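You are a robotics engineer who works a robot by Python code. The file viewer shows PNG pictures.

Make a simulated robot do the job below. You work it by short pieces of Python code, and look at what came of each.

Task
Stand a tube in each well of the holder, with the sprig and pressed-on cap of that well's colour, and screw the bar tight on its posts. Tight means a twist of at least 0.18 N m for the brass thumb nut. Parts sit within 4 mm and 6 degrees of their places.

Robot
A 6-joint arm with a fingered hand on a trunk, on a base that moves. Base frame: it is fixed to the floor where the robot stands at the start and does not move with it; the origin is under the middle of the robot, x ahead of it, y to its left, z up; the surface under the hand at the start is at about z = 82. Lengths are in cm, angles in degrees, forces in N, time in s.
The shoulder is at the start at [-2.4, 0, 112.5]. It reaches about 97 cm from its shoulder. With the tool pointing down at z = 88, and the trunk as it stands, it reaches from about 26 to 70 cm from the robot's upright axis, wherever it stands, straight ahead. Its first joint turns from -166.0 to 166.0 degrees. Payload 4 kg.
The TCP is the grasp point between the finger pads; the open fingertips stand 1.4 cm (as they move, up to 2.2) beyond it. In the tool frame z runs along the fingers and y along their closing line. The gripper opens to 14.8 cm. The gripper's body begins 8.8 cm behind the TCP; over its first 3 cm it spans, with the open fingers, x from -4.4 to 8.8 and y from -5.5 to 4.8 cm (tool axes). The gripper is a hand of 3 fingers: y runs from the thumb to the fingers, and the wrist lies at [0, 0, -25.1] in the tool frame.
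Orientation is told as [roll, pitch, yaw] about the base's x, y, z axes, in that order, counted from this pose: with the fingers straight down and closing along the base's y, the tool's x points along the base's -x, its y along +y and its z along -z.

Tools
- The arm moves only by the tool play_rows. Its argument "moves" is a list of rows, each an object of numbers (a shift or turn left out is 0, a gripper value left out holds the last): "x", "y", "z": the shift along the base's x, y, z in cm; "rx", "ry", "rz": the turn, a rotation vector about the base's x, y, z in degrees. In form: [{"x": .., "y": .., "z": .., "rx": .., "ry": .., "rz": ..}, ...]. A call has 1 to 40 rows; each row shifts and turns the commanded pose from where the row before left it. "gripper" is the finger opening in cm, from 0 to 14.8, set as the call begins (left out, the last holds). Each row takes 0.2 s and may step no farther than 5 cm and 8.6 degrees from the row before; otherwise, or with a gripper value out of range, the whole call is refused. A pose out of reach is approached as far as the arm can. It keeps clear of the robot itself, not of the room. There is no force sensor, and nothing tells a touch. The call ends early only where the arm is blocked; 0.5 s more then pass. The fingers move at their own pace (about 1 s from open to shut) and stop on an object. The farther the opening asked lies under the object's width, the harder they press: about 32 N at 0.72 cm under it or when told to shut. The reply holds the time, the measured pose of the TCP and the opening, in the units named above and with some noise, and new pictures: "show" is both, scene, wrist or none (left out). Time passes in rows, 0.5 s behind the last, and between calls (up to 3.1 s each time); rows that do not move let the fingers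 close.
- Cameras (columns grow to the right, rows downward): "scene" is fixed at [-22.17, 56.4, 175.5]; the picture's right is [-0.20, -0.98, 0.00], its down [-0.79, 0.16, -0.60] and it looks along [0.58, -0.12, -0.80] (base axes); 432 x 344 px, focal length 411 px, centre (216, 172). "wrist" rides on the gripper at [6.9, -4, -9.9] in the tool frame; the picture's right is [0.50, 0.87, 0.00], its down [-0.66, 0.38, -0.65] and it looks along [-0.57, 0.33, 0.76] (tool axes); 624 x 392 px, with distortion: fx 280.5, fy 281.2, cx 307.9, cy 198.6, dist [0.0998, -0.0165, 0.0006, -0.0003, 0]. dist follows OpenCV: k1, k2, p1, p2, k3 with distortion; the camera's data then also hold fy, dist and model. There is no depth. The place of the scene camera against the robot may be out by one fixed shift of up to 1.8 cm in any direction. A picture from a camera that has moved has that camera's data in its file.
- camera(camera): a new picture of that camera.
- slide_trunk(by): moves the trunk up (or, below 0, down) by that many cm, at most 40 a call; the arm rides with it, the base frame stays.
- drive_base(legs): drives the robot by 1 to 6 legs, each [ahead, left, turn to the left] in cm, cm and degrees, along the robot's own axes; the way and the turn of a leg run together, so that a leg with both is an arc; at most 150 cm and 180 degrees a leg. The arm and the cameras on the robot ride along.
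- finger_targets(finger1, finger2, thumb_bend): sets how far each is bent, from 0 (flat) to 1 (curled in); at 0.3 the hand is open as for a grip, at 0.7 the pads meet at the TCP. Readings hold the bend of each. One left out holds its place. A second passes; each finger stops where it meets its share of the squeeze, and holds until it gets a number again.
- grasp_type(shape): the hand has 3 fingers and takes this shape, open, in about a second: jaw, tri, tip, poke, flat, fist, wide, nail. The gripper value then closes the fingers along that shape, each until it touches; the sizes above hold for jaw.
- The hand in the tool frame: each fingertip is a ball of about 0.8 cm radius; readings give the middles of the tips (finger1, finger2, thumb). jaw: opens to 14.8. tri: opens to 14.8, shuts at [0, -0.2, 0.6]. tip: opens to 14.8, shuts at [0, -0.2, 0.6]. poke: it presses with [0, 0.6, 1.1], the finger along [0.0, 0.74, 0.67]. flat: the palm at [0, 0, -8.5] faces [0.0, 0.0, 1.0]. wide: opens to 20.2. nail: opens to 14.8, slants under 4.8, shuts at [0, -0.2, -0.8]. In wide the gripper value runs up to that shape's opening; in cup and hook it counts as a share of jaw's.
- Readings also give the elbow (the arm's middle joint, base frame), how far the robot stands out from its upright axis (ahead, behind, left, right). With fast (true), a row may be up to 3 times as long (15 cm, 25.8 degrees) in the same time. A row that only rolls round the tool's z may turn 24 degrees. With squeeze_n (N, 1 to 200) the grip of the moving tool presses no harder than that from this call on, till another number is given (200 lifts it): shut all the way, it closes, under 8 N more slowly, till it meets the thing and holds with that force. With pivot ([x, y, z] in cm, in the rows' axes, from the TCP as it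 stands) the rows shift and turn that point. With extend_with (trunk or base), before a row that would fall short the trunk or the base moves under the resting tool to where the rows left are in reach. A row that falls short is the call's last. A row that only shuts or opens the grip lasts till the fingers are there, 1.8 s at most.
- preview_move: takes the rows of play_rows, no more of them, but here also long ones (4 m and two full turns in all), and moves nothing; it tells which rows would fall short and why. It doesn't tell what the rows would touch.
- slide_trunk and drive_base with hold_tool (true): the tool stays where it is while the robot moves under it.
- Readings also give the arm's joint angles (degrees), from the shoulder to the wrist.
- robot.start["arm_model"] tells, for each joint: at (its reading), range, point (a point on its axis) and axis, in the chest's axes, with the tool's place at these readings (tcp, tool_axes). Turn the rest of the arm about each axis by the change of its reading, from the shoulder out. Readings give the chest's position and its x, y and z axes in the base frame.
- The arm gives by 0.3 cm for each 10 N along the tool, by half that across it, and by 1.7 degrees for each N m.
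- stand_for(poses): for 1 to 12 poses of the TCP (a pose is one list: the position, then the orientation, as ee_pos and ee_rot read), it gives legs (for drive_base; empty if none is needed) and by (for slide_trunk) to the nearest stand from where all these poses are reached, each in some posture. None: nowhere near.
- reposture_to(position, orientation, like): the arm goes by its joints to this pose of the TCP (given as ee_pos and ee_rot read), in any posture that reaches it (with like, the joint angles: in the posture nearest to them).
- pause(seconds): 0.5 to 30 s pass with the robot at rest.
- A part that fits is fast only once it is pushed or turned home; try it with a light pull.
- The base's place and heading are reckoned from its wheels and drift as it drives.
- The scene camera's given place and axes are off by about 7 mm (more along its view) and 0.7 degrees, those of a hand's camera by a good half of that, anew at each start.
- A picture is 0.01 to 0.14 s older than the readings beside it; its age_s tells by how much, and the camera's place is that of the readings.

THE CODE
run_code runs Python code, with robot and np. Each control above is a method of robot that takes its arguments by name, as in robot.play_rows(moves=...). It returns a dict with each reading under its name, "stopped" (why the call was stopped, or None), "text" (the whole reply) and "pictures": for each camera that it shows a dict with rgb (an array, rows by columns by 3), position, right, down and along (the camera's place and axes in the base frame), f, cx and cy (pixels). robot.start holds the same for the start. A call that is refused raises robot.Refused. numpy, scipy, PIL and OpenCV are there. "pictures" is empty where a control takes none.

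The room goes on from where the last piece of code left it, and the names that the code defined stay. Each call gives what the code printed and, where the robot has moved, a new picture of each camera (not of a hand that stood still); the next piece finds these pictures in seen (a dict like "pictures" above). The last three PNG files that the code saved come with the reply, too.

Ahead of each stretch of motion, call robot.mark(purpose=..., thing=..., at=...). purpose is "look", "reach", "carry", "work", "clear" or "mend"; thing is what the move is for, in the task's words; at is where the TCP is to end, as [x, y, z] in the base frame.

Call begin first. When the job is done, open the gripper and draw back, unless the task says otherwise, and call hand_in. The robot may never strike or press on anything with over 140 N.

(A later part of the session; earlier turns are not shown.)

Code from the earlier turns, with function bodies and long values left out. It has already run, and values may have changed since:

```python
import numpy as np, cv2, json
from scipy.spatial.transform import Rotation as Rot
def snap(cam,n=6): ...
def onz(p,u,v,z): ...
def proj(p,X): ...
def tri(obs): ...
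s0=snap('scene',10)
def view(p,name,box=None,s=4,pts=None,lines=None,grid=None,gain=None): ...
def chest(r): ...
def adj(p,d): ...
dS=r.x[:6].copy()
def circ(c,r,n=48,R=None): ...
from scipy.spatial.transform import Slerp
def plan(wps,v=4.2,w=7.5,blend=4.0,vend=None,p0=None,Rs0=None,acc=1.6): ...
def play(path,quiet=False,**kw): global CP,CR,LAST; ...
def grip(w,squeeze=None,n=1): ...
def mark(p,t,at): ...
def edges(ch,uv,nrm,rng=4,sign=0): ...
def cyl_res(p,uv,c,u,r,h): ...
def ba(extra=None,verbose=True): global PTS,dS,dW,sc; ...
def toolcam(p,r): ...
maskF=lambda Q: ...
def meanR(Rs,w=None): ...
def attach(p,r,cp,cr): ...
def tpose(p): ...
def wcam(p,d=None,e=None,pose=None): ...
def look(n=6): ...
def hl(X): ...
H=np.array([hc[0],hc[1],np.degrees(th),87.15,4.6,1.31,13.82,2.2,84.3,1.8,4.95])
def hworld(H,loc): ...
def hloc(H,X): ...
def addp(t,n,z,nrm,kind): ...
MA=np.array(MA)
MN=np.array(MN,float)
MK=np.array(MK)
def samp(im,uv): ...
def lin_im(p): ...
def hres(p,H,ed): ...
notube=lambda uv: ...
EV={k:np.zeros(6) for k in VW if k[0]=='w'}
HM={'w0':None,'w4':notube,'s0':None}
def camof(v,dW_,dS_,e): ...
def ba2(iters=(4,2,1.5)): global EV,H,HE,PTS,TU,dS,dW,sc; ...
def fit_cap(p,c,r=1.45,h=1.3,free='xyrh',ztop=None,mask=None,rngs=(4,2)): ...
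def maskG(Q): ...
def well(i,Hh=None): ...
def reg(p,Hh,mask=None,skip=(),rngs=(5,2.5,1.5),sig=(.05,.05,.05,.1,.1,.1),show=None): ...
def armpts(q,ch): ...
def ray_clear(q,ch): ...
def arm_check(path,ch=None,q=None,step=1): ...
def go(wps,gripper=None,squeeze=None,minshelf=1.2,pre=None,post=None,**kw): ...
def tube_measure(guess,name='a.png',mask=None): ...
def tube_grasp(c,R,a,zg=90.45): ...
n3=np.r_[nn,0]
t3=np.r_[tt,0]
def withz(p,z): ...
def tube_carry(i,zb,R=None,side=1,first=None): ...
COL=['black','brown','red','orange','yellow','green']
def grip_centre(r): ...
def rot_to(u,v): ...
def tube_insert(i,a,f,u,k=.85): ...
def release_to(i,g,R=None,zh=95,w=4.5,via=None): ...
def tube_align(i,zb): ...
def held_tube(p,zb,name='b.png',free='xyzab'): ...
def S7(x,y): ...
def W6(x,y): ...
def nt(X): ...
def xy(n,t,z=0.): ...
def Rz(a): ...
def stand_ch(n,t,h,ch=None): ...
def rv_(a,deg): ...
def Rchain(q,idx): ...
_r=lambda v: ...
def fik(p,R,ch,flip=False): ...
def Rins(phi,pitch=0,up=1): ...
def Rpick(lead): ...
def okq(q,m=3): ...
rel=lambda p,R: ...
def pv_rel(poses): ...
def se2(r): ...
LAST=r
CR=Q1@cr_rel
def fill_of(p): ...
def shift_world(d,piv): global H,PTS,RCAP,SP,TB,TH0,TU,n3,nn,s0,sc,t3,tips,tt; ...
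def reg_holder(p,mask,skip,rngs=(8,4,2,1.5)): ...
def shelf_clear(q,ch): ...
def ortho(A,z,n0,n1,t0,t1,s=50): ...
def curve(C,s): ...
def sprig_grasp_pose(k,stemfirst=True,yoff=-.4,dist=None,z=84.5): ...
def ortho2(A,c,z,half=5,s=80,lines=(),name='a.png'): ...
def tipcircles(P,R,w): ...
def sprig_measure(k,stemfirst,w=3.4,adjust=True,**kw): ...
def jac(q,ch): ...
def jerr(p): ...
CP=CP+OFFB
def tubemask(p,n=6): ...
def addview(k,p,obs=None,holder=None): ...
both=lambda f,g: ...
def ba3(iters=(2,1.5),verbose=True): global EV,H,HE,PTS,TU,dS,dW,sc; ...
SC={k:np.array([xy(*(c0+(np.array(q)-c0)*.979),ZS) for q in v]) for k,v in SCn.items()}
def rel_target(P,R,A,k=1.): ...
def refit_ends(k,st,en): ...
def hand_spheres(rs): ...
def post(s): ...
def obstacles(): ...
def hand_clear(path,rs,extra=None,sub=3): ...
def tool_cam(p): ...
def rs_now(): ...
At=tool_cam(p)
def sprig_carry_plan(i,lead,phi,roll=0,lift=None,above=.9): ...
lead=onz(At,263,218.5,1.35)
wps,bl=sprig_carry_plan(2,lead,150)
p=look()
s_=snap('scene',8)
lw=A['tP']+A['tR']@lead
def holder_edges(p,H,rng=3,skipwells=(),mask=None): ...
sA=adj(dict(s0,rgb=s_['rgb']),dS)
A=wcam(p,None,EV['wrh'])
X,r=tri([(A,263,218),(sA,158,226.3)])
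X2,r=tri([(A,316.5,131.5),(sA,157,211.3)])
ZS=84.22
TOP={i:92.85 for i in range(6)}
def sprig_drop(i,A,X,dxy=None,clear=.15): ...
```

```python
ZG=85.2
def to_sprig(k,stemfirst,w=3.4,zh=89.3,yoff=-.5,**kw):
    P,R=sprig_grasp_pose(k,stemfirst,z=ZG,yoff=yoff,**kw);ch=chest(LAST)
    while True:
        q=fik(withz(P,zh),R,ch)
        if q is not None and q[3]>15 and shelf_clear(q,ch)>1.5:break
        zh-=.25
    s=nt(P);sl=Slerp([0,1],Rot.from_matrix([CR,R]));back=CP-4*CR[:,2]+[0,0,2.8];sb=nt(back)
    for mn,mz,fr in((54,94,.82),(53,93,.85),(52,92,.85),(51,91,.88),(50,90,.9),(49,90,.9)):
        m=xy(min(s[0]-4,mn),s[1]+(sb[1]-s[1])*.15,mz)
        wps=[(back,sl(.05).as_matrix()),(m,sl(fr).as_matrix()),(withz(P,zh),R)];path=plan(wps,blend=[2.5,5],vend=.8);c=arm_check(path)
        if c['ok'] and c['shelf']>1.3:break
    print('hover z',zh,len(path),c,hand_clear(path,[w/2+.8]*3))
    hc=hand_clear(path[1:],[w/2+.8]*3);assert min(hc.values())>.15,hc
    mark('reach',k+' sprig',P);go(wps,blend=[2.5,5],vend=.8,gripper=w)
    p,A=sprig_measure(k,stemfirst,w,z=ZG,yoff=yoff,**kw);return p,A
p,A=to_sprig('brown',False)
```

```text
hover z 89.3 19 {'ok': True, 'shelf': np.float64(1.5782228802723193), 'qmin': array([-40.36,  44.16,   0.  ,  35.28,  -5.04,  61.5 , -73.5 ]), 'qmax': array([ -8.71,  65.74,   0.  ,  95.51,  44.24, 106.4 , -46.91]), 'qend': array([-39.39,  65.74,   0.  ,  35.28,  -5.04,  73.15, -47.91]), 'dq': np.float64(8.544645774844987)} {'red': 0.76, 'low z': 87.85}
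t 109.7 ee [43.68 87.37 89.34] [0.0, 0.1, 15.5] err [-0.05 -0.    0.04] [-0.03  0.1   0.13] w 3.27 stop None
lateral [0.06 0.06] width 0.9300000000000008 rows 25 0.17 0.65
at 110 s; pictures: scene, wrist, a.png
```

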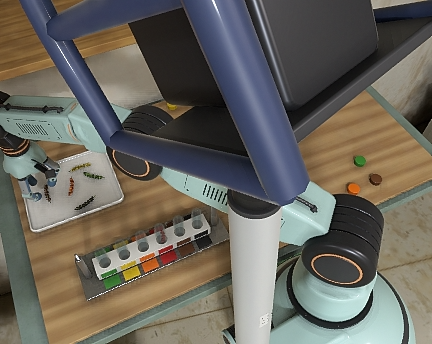

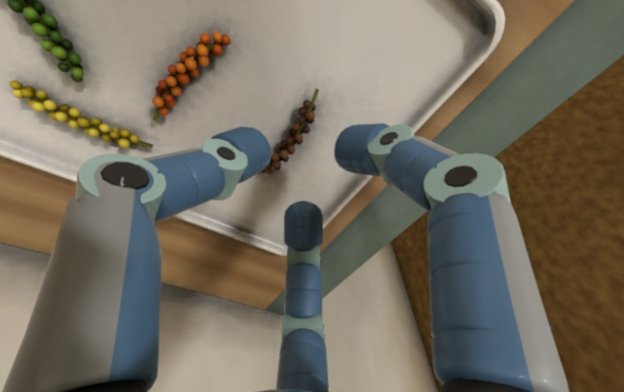

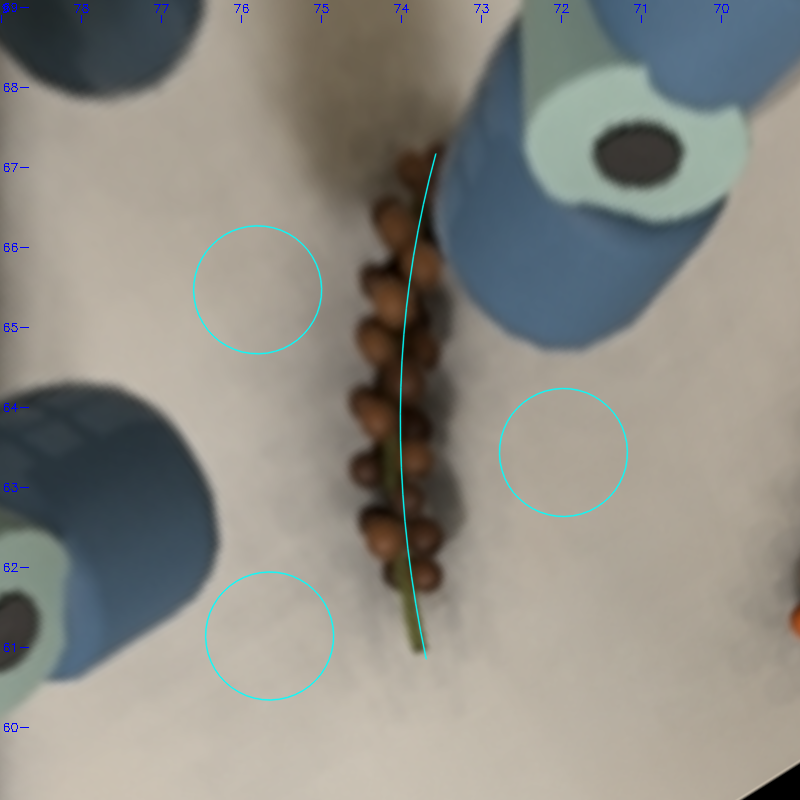

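```python
def sprig_down(k,stemfirst,A,yoff=-.5,**kw):
    P,R=sprig_grasp_pose(k,stemfirst,z=ZG,yoff=yoff,**kw);T,_=rel_target(P,R,A,.6)
    go([(T+[0,0,1.0],R),(T,R)] if CP[2]-T[2]>1.5 else [(T,R)],v=2.5,acc=1,vend=.3,blend=1)
    p=look();A=wcam(p);print('off',A['tP']-P,[(k_,round(v[0][2],2)) for k_,v in p['src'].items()])
    return p,A
p,A=sprig_down('brown',False,A)
r=grip(0,squeeze=10,n=3);print(r['fingertips'])
p=look();view(p,'a.png',(200,90,420,280),5,grid=10)
```

```text
t 111.4 ee [43.72 87.31 85.21] [-0.1, 0.2, 15.9] err [-0.02 -0.12  0.02] [-0.15  0.16  0.03] w 3.27 stop None
off [ 0.01 -0.07  0.01] [('cmd', np.float64(85.19)), ('ee', np.float64(85.21)), ('cam', np.float64(85.21))]
t 112.9 ee [43.55 87.47 85.24] [-0.1, 0.2, 15.9] err [-0.19  0.04  0.05] [-0.15  0.16  0.03] w 1.33 stop None
[[0.63, 0.66, 0.42], [-0.65, 0.71, 0.39], [-0.03, -1.3, 0.53]]
at 113 s; pictures: scene, wrist, a.png
```

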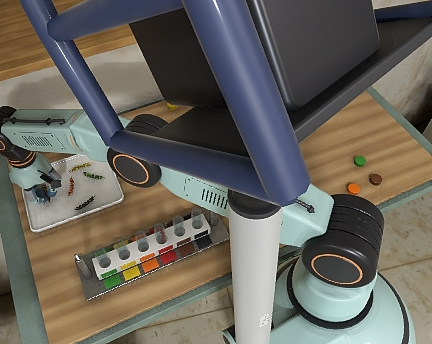

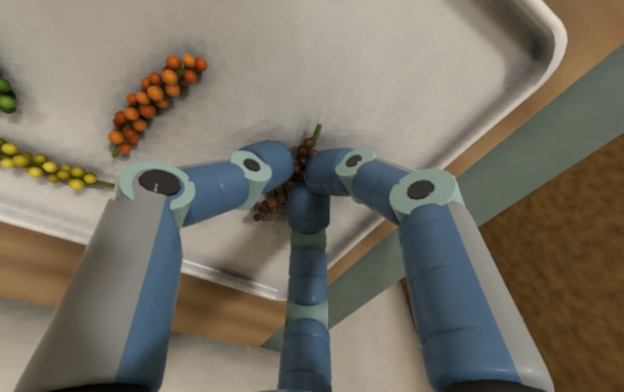

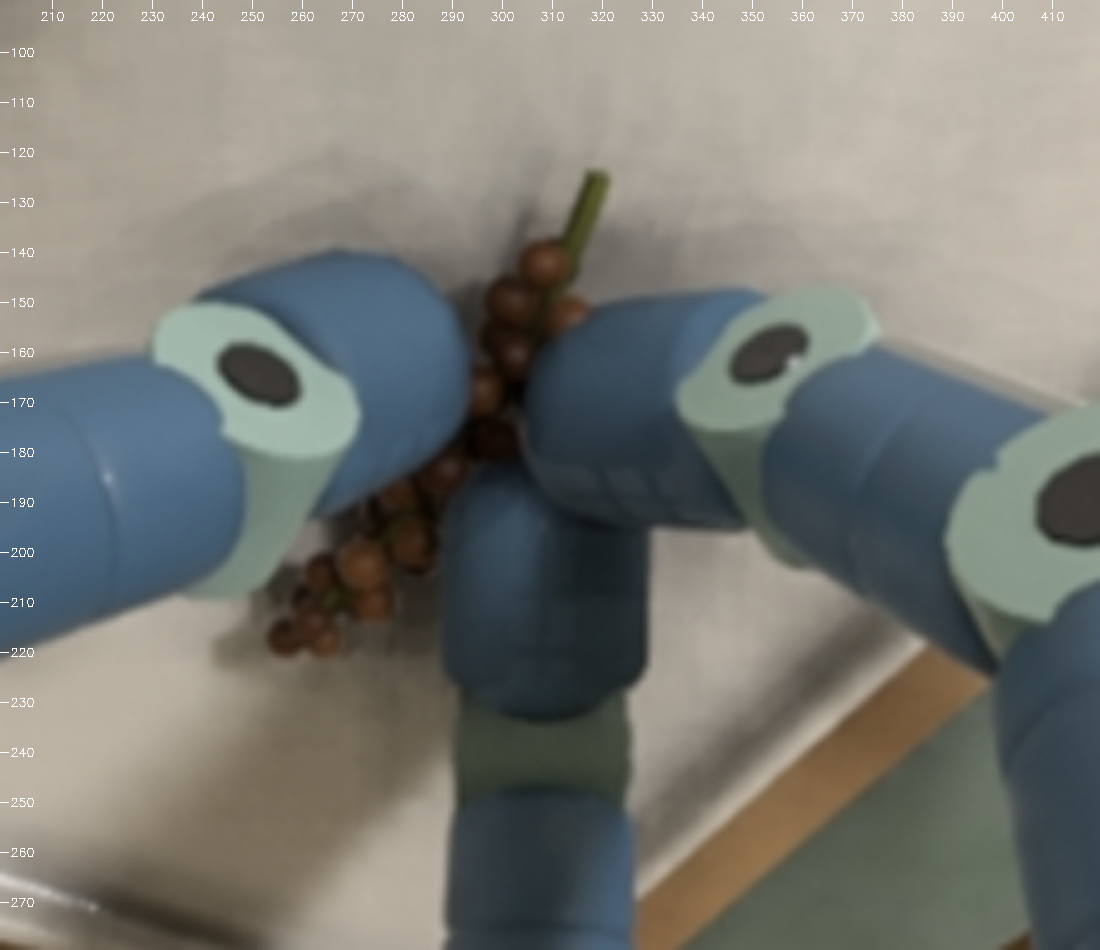

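```python
def sprig_lift(k,h=2.4):
    i=COL.index(k);mark('carry',k+' sprig into its tube',withz(well(i),96));c=CP.copy()
    play([(c+[0,0,z*h/2.4]-n3*max(0,z-.7)*.5,CR) for z in(.1,.35,.9,1.7,2.4)])
    p=look();print(LAST['fingertips']);view(p,'a.png',(200,90,420,280),5,grid=10);return p
p=sprig_lift('brown')
```

```text
t 114.4 ee [42.83 87.47 87.41] [-0.1, 0.1, 15.9] err [-0.09  0.24 -0.18] [-0.12  0.07  0.03] w 1.29 stop None
[[0.63, 0.66, 0.42], [-0.59, 0.7, 0.44], [-0.03, -1.3, 0.53]]
at 114 s; pictures: scene, wrist, a.png
```

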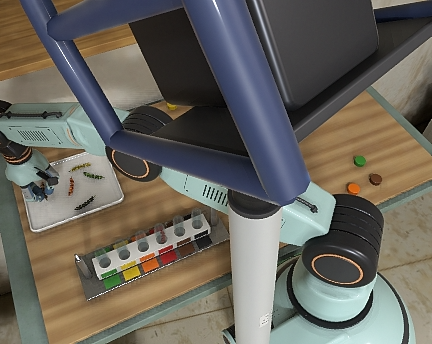

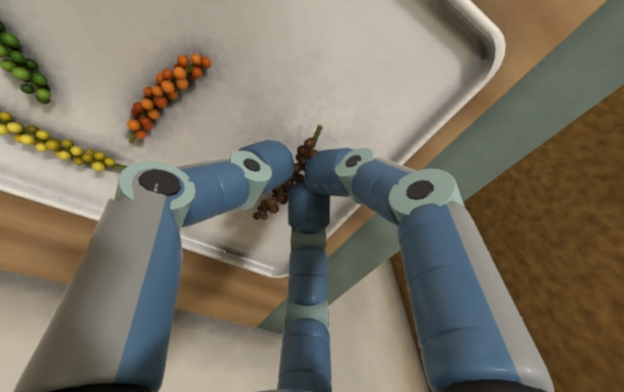

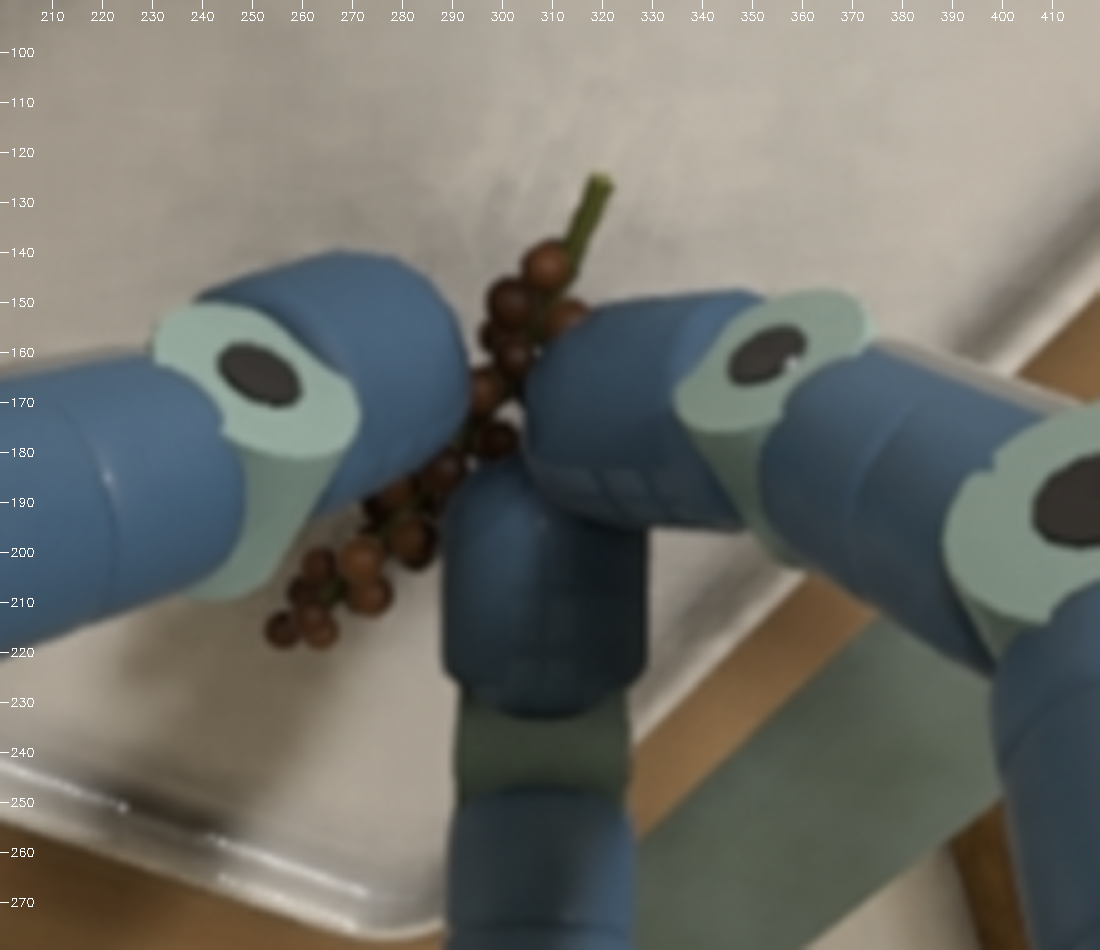

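```python
def sprig_carry(k,p,lead_uv,mid_uv,phi=150,zt=1.05,roll=0,pitch=0):
    global LEAD,MIDP,LUV
    i=COL.index(k);At=tool_cam(p);LEAD=onz(At,*lead_uv,zt);MIDP=onz(At,*mid_uv,zt-.05);LUV=lead_uv;print('lead',LEAD,'mid',MIDP)
    aim=LEAD+(MIDP-LEAD)*np.array([0,.3,.3])
    Ri=Rins(phi,pitch)@Rot.from_euler('z',roll,degrees=True).as_matrix()
    Ph=withz(well(i),TOP[i]+.9)-Ri@aim;s=nt(CP);back=Ph-4*Ri[:,2]+[0,0,1.8];sl=Slerp([0,1],Rot.from_matrix([CR,Ri]))
    for mn,mz,fr in((54,94,.18),(53,93,.15),(52,92,.15),(51,91,.12),(50,90,.1),(49,90,.1)):
        m=xy(min(s[0]-3,mn),s[1]+(nt(back)[1]-s[1])*.15,mz)
        wps=[(m,sl(fr).as_matrix()),(back,sl(.95).as_matrix()),(Ph,Ri)];path=plan(wps,blend=[5,2.5],vend=.8);c=arm_check(path)
        if c['ok'] and c['shelf']>1.3:break
    hc=hand_clear(path,rs_now(),[[*LEAD,.4]]);print(len(path),c,hc);assert min(hc.values())>.15
    go(wps,blend=[5,2.5],vend=.8)
    return sprig_hover(k)
def sprig_hover(k):
    i=COL.index(k)
    p=look();A=reg(p,H,None,(),sig=(.07,.07,.07,.1,.1,.1));s_=snap('scene',8);sA=adj(dict(s0,rgb=s_['rgb']),dS);print(LAST['fingertips'])
    lw=A['tP']+A['tR']@LEAD;top=withz(well(i),TOP[i]);print('lead-top',nt(lw)-nt(top),'mid-top',nt(A['tP']+A['tR']@MIDP)-nt(top))
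    view(A,'a.png',(190,110,360,300),5,pts=proj(A,[lw]),lines=[proj(A,circ(top,1.27))],grid=10)
    c=proj(sA,top)[0];view(sA,'b.png',(c[0]-25,c[1]-32,c[0]+25,c[1]+20),16,pts=proj(sA,[lw]),lines=[proj(sA,circ(top,1.27))],grid=5)
    return A,sA,lw
A,sA,lw=sprig_carry('brown',p,(258.5,216),(281,194))
```

```text
lead [-3.85 -0.57  1.05] mid [-1.8  -0.21  1.  ]
19 {'ok': True, 'shelf': np.float64(1.7358973307455026), 'qmin': array([-41.01,  41.84,   0.  ,  43.94,  -4.67,  57.45, -75.89]), 'qmax': array([ -4.25,  62.77,   0.  ,  99.83,  40.47, 107.86, -46.53]), 'qend': array([ -5.72,  51.49,   0.  ,  99.83,  40.47, 105.88, -75.89]), 'dq': np.float64(11.469300375406974)} {'brown': 0.5, 'low z': 86.27}
t 118.6 ee [26.03 54.91 97.46] [153.4, 89.6, 137.5] err [-0.02 -0.06 -0.14] [0.27 0.29 0.21] w 1.23 stop None
reg [ 0.01 -0.03 -0.07 -0.01  0.32 -0.18] 309 res 0.29
[[0.62, 0.68, 0.31], [-0.66, 0.7, 0.43], [-0.03, -1.4, 0.61]]
lead-top [-0.07 -0.13  0.81] mid-top [0.17 0.14 2.86]
at 119 s; pictures: scene, wrist, a.png, b.png
```

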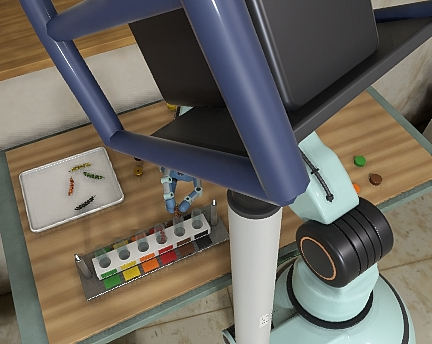

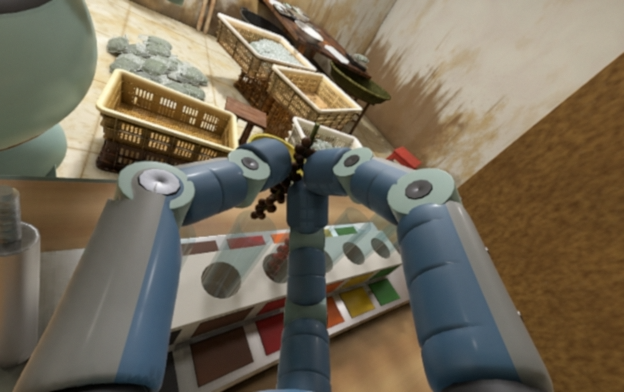

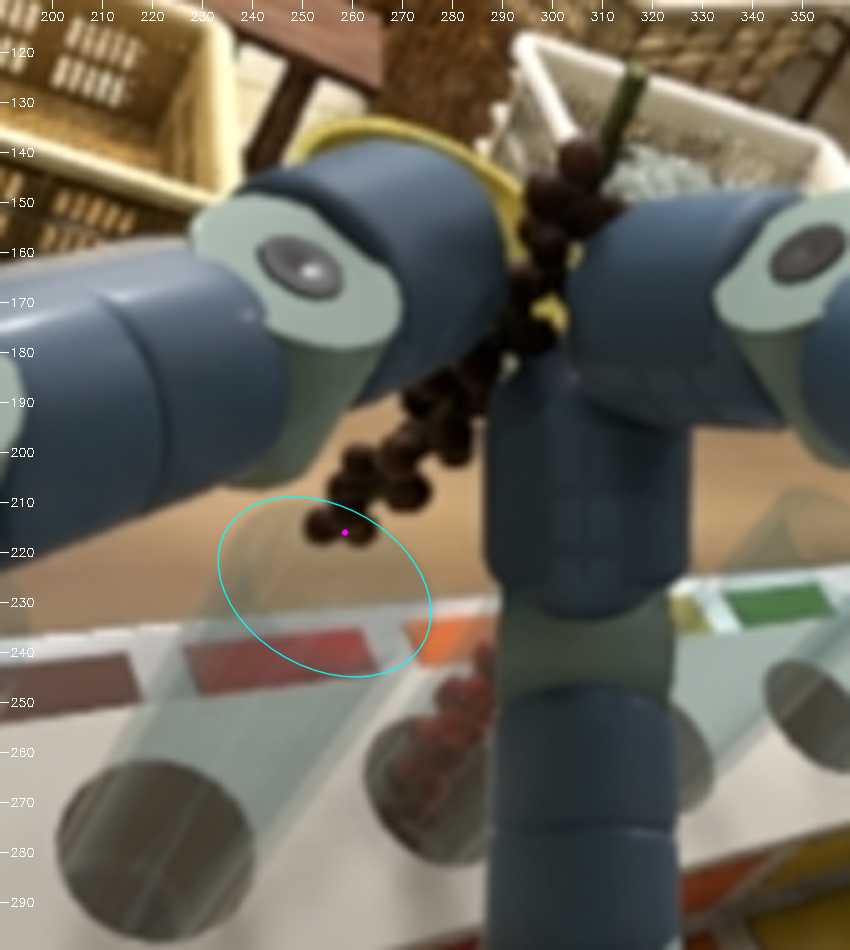

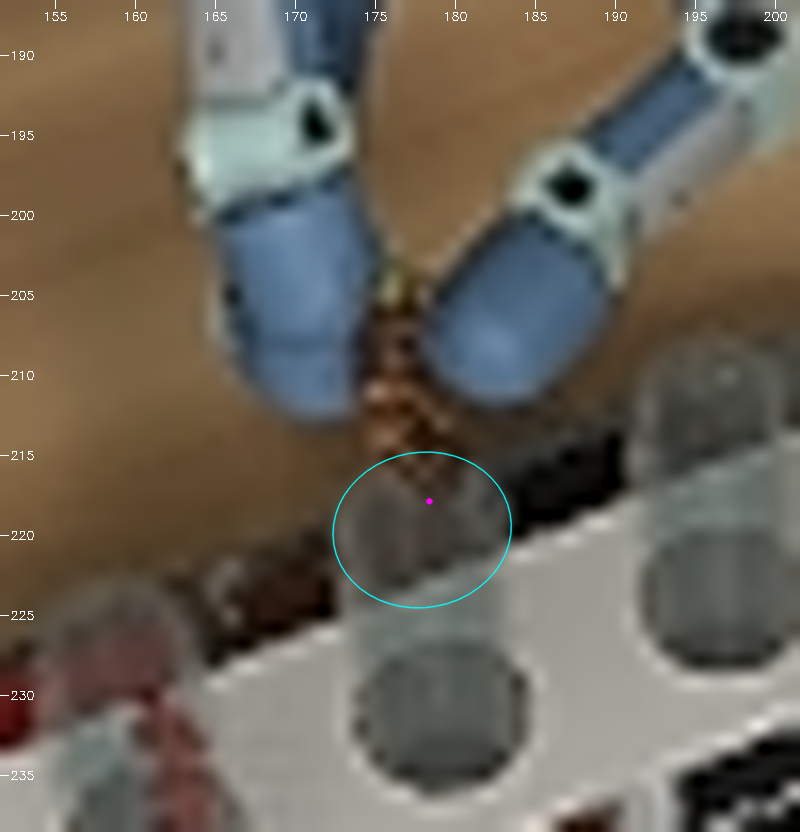

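```python
X,r=tri([(A,256.8,215.3),(sA,179,216.8)]);print(nt(X)-nt(withz(well(1),TOP[1])),r)
sprig_drop(1,A,X,dxy=-.12*n3+.1*t3)
```

```text
[ 0.01 -0.35  0.99] [array([0.1, 0. ]), array([0., 0.])]
depth 0.5 {'black': 1.97, 'brown': 0.4, 'low z': 90.76} {'black': 1.97, 'brown': 0.2, 'red': 1.85, 'studR': 1.78, 'low z': 90.57}
t 119.8 ee [25.94 54.94 96.03] [159.9, 89.7, 143.9] err [ 0.03 -0.1  -0.08] [0.18 0.24 0.11] w 1.22 stop None
t 121.0 ee [25.94 54.94 96.04] [150.2, 89.9, 134.2] err [ 0.03 -0.1  -0.07] [0.07 0.07 0.11] w 2.54 stop None
at 121 s; pictures: scene, wrist, a.png, b.png
```

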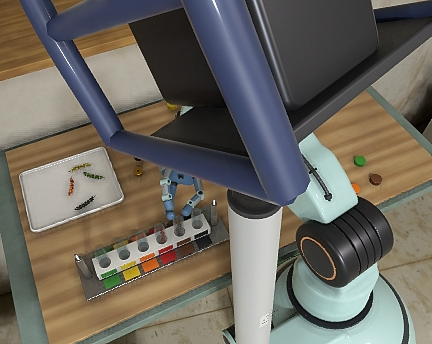

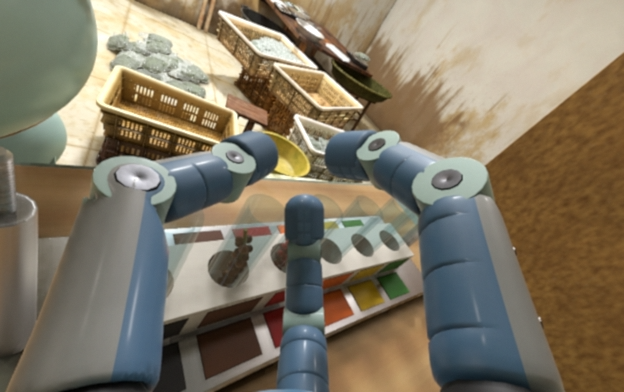

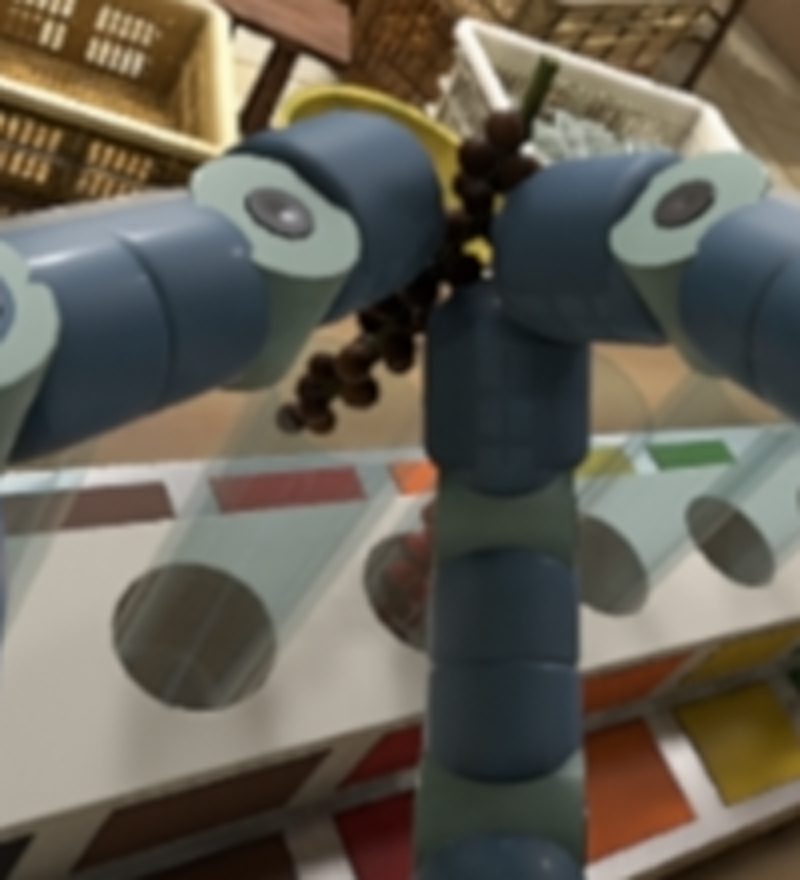

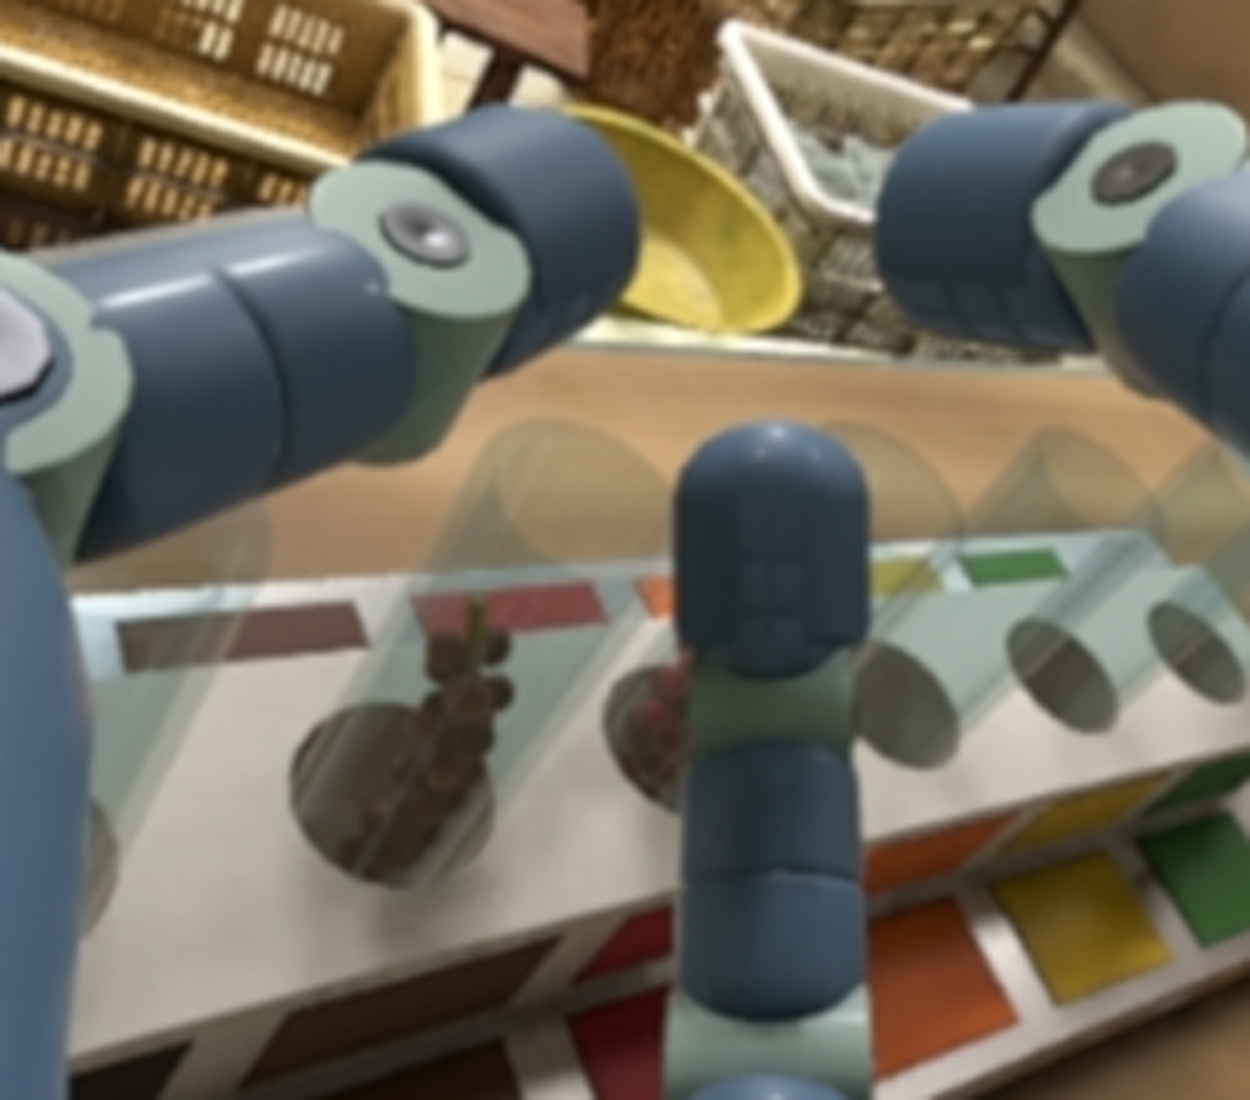

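```python
p,A=to_sprig('orange',True,dist=1.75)
```

```text
hover z 89.3 18 {'ok': True, 'shelf': np.float64(1.746073780464127), 'qmin': array([-36.18,  37.56,   0.  ,  57.9 ,  -5.07,  53.55, -75.85]), 'qmax': array([ -4.14,  54.45,   0.  ,  98.27,  39.86, 106.73, -24.27]), 'qend': array([-35.93,  54.45,   0.  ,  57.9 ,  -5.07,  61.57, -24.27]), 'dq': np.float64(7.180060909103673)} {'brown': 0.87, 'low z': 87.85}
t 124.9 ee [44.7 81.6 89.2] [0.0, 0.0, -10.7] err [ 0.09  0.12 -0.1 ] [ 0.   -0.    0.07] w 3.4 stop None
lateral [-0.06 -0.13] width 0.9000000000000008 rows 24 0.17 0.95
at 125 s; pictures: scene, wrist, a.png
```

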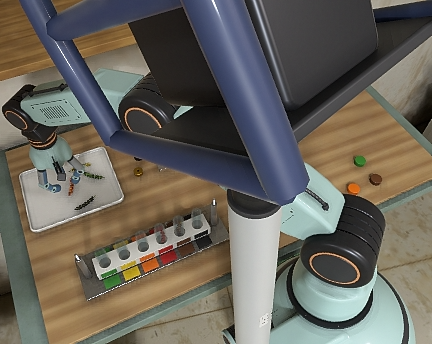

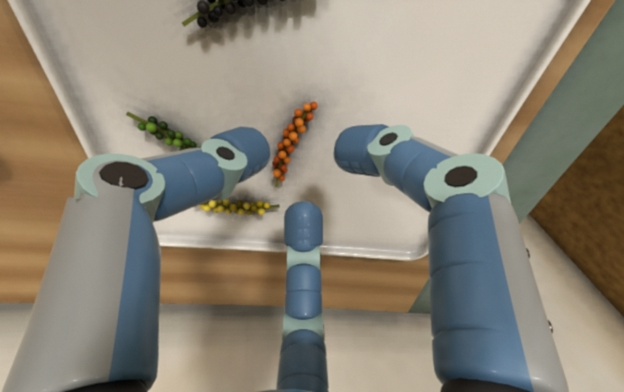

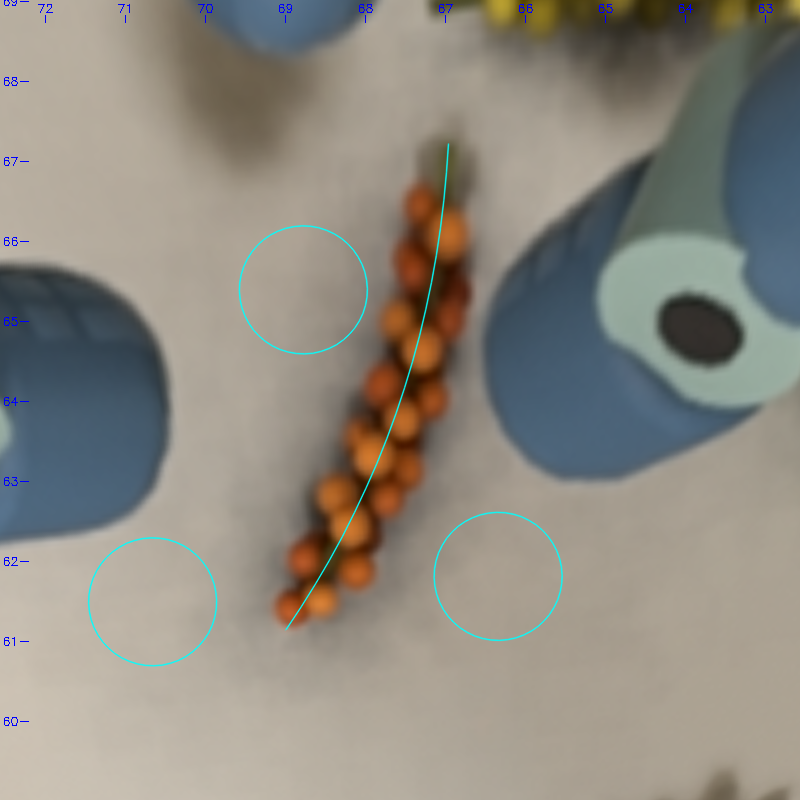

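```python
p,A=sprig_down('orange',True,A,dist=1.8,yoff=-.55)
r=grip(0,squeeze=10,n=3);print(r['fingertips'])
T_=np.array(r['fingertips']);gap=T_[:2,1].mean()-T_[2,1];print('gap',gap)
if gap<2.25: p=sprig_lift('orange')
else: view(look(),'a.png',(200,90,420,280),5,grid=10)
```

```text
t 126.4 ee [44.69 81.49 85.27] [0.0, -0.1, -11.6] err [ 0.03 -0.07  0.06] [-0.02 -0.1   0.06] w 3.4 stop None
off [ 0.02 -0.04  0.06] [('cmd', np.float64(85.21)), ('ee', np.float64(85.27)), ('cam', np.float64(85.28))]
t 128.1 ee [44.68 81.48 85.23] [0.0, -0.2, -11.6] err [ 0.02 -0.08  0.02] [-0.04 -0.2   0.06] w 1.41 stop None
[[0.78, 0.46, 0.39], [-0.58, 0.52, 0.37], [0.03, -1.66, 0.63]]
gap 2.15
t 129.6 ee [43.77 81.51 87.53] [0.0, -0.2, -11.6] err [-0.06  0.15 -0.08] [-0.04 -0.2   0.06] w 1.41 stop None
[[0.77, 0.49, 0.34], [-0.53, 0.52, 0.45], [-0.04, -1.47, 0.32]]
at 130 s; pictures: scene, wrist, a.png
```

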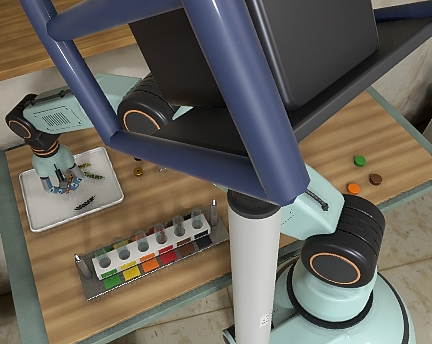

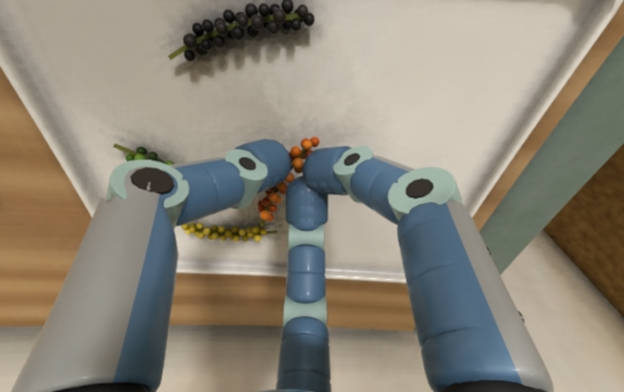

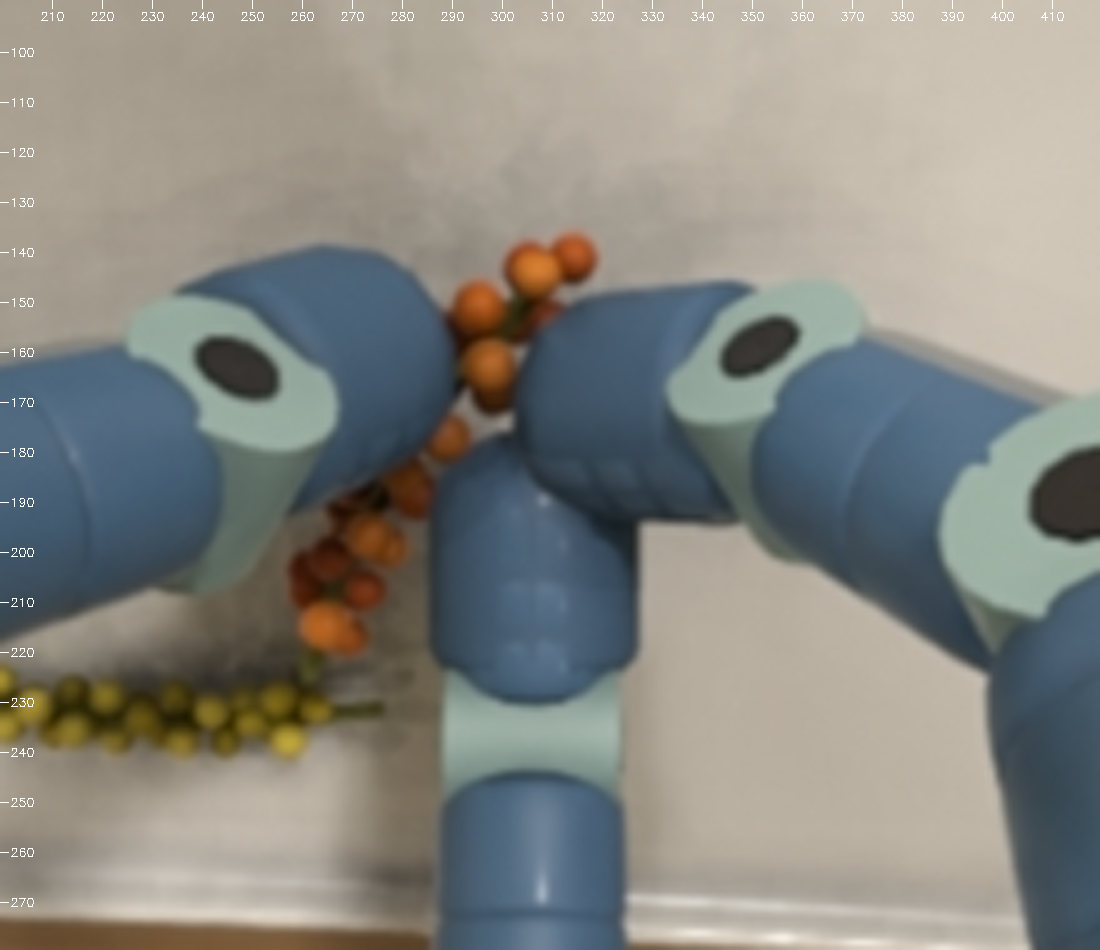

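```python
import inspect
view(p,'a.png',(200,90,420,280),5,grid=10)
```

```text
at 130 s; pictures: a.png
```

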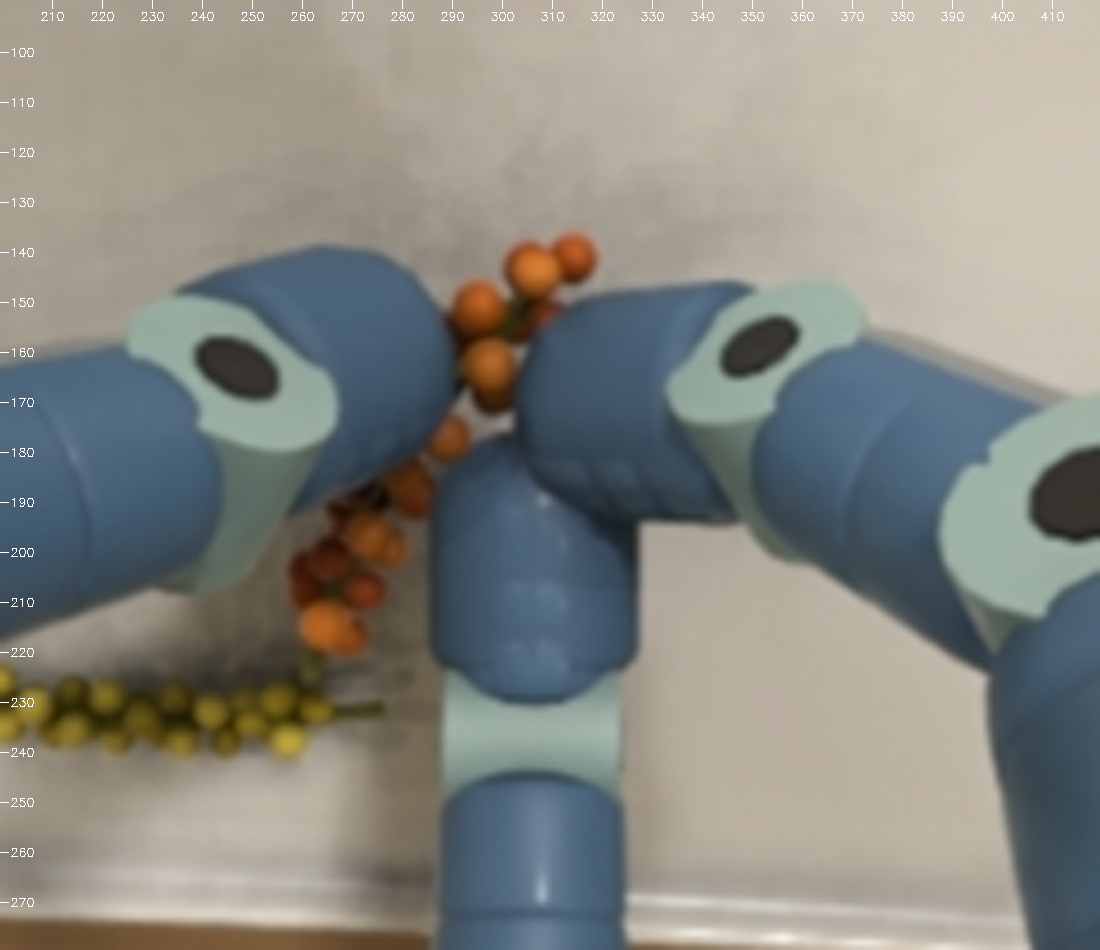

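```python
A,sA,lw=sprig_carry('orange',p,(261.5,225),(276,194),zt=1.15)
```

```text
lead [-4.52 -0.12  1.15] mid [-2.01 -0.4   1.1 ]
18 {'ok': True, 'shelf': np.float64(1.672969044428653), 'qmin': array([-36.99,  39.27,   0.  ,  62.84,  -4.35,  54.07, -69.92]), 'qmax': array([-13.05,  53.33,   0.  ,  95.58,  50.27, 105.75, -22.99]), 'qend': array([-15.23,  52.39,   0.  ,  95.58,  50.27, 104.81, -69.92]), 'dq': np.float64(8.17045722102587)} {'orange': 0.5, 'low z': 86.27}
t 133.7 ee [23.76 63.86 98.18] [-13.1, 89.8, -29.1] err [-0.1   0.22 -0.09] [-0.1  -0.17  0.11] w 1.38 stop None
reg [ 0.1  -0.03 -0.11 -0.02  0.26 -0.08] 188 res 0.24
[[0.66, 0.49, 0.37], [-0.59, 0.5, 0.38], [0.09, -1.59, 0.52]]
lead-top [0.13 0.15 0.81] mid-top [ 0.04 -0.12  3.32]
at 134 s; pictures: scene, wrist, a.png, b.png
```

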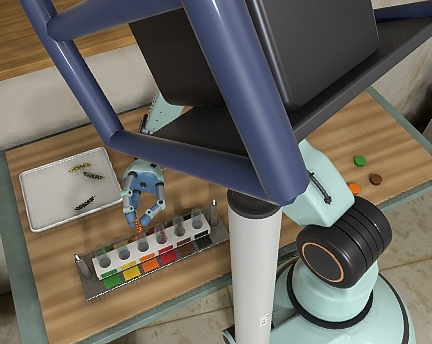

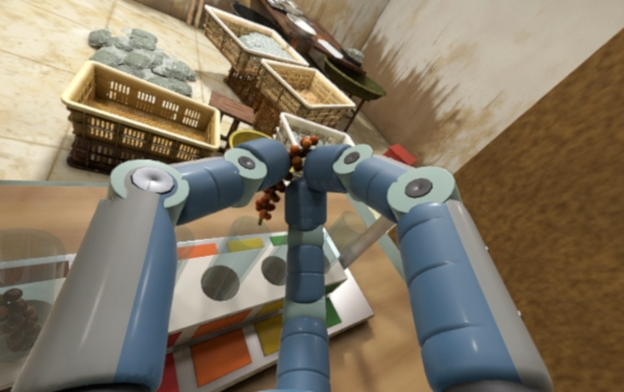

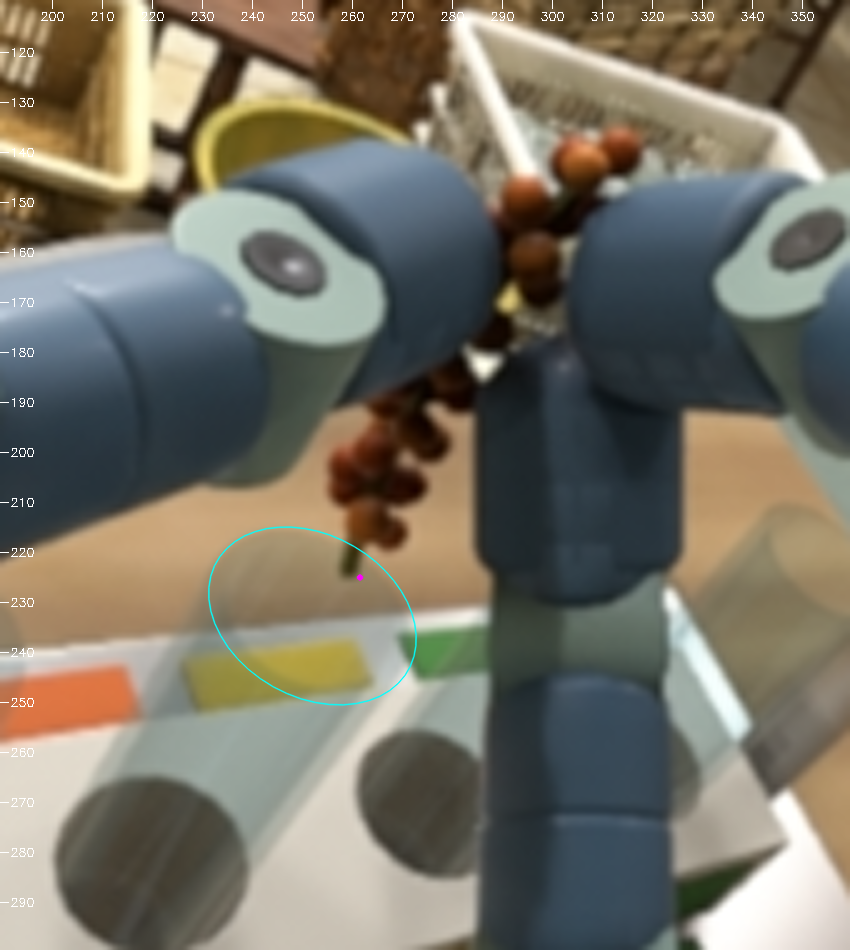

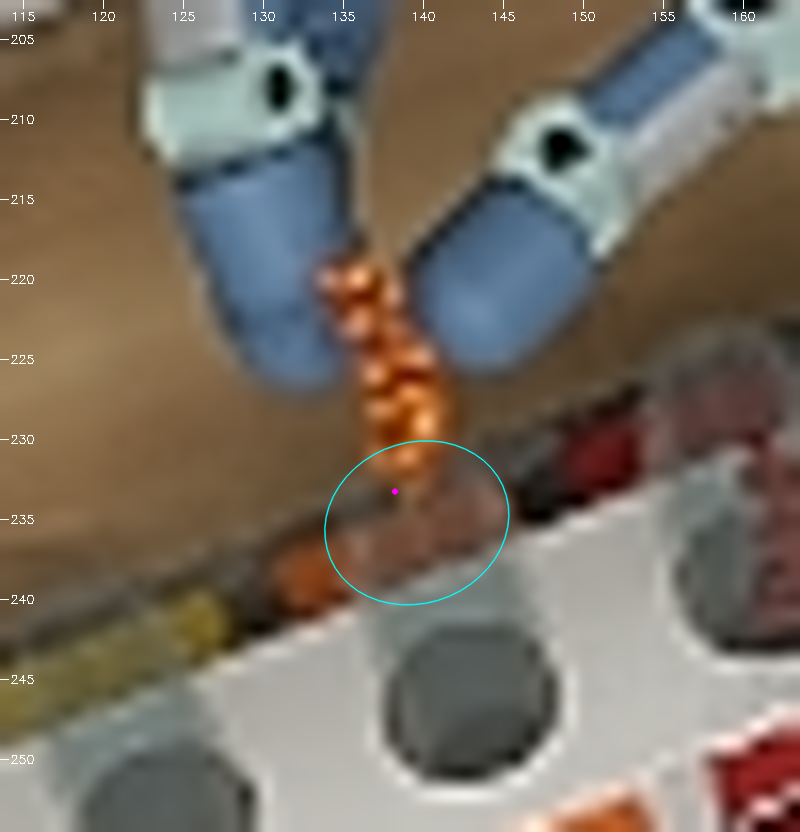

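```python
X,r=tri([(A,259.3,224.7),(sA,139.3,233.7)]);top=withz(well(3),TOP[3]);print(nt(X)-nt(top),r)
Xm,r=tri([(A,274,194),(sA,139,227)]);print(nt(Xm)-nt(top),r)
d=withz(well(3),0)-withz(X*.7+Xm*.3,0);print(d)
assert np.linalg.norm(d)<.6
sprig_drop(3,A,X,dxy=d)
```

```text
[0.01 0.02 0.72] [array([-1.2, -0.3]), array([-0.3, -0.1])]
[ 0.08 -0.35  3.38] [array([-0.9, -0.2]), array([-0.2, -0.1])]
[-0.05  0.08  0.  ]
depth 1.5 {'red': 1.96, 'orange': 0.48, 'low z': 90.84} {'red': 1.96, 'orange': 0.21, 'low z': 90.54}
t 134.9 ee [23.8  63.82 95.98] [-5.6, 89.8, -21.8] err [-0.01  0.11 -0.07] [-0.07 -0.19 -0.09] w 1.38 stop None
t 135.8 ee [23.8  63.82 95.99] [-7.1, 89.9, -23.2] err [-0.01  0.11 -0.06] [-0.04 -0.09  0.01] w 2.71 stop None
at 136 s; pictures: scene, wrist, a.png, b.png
```

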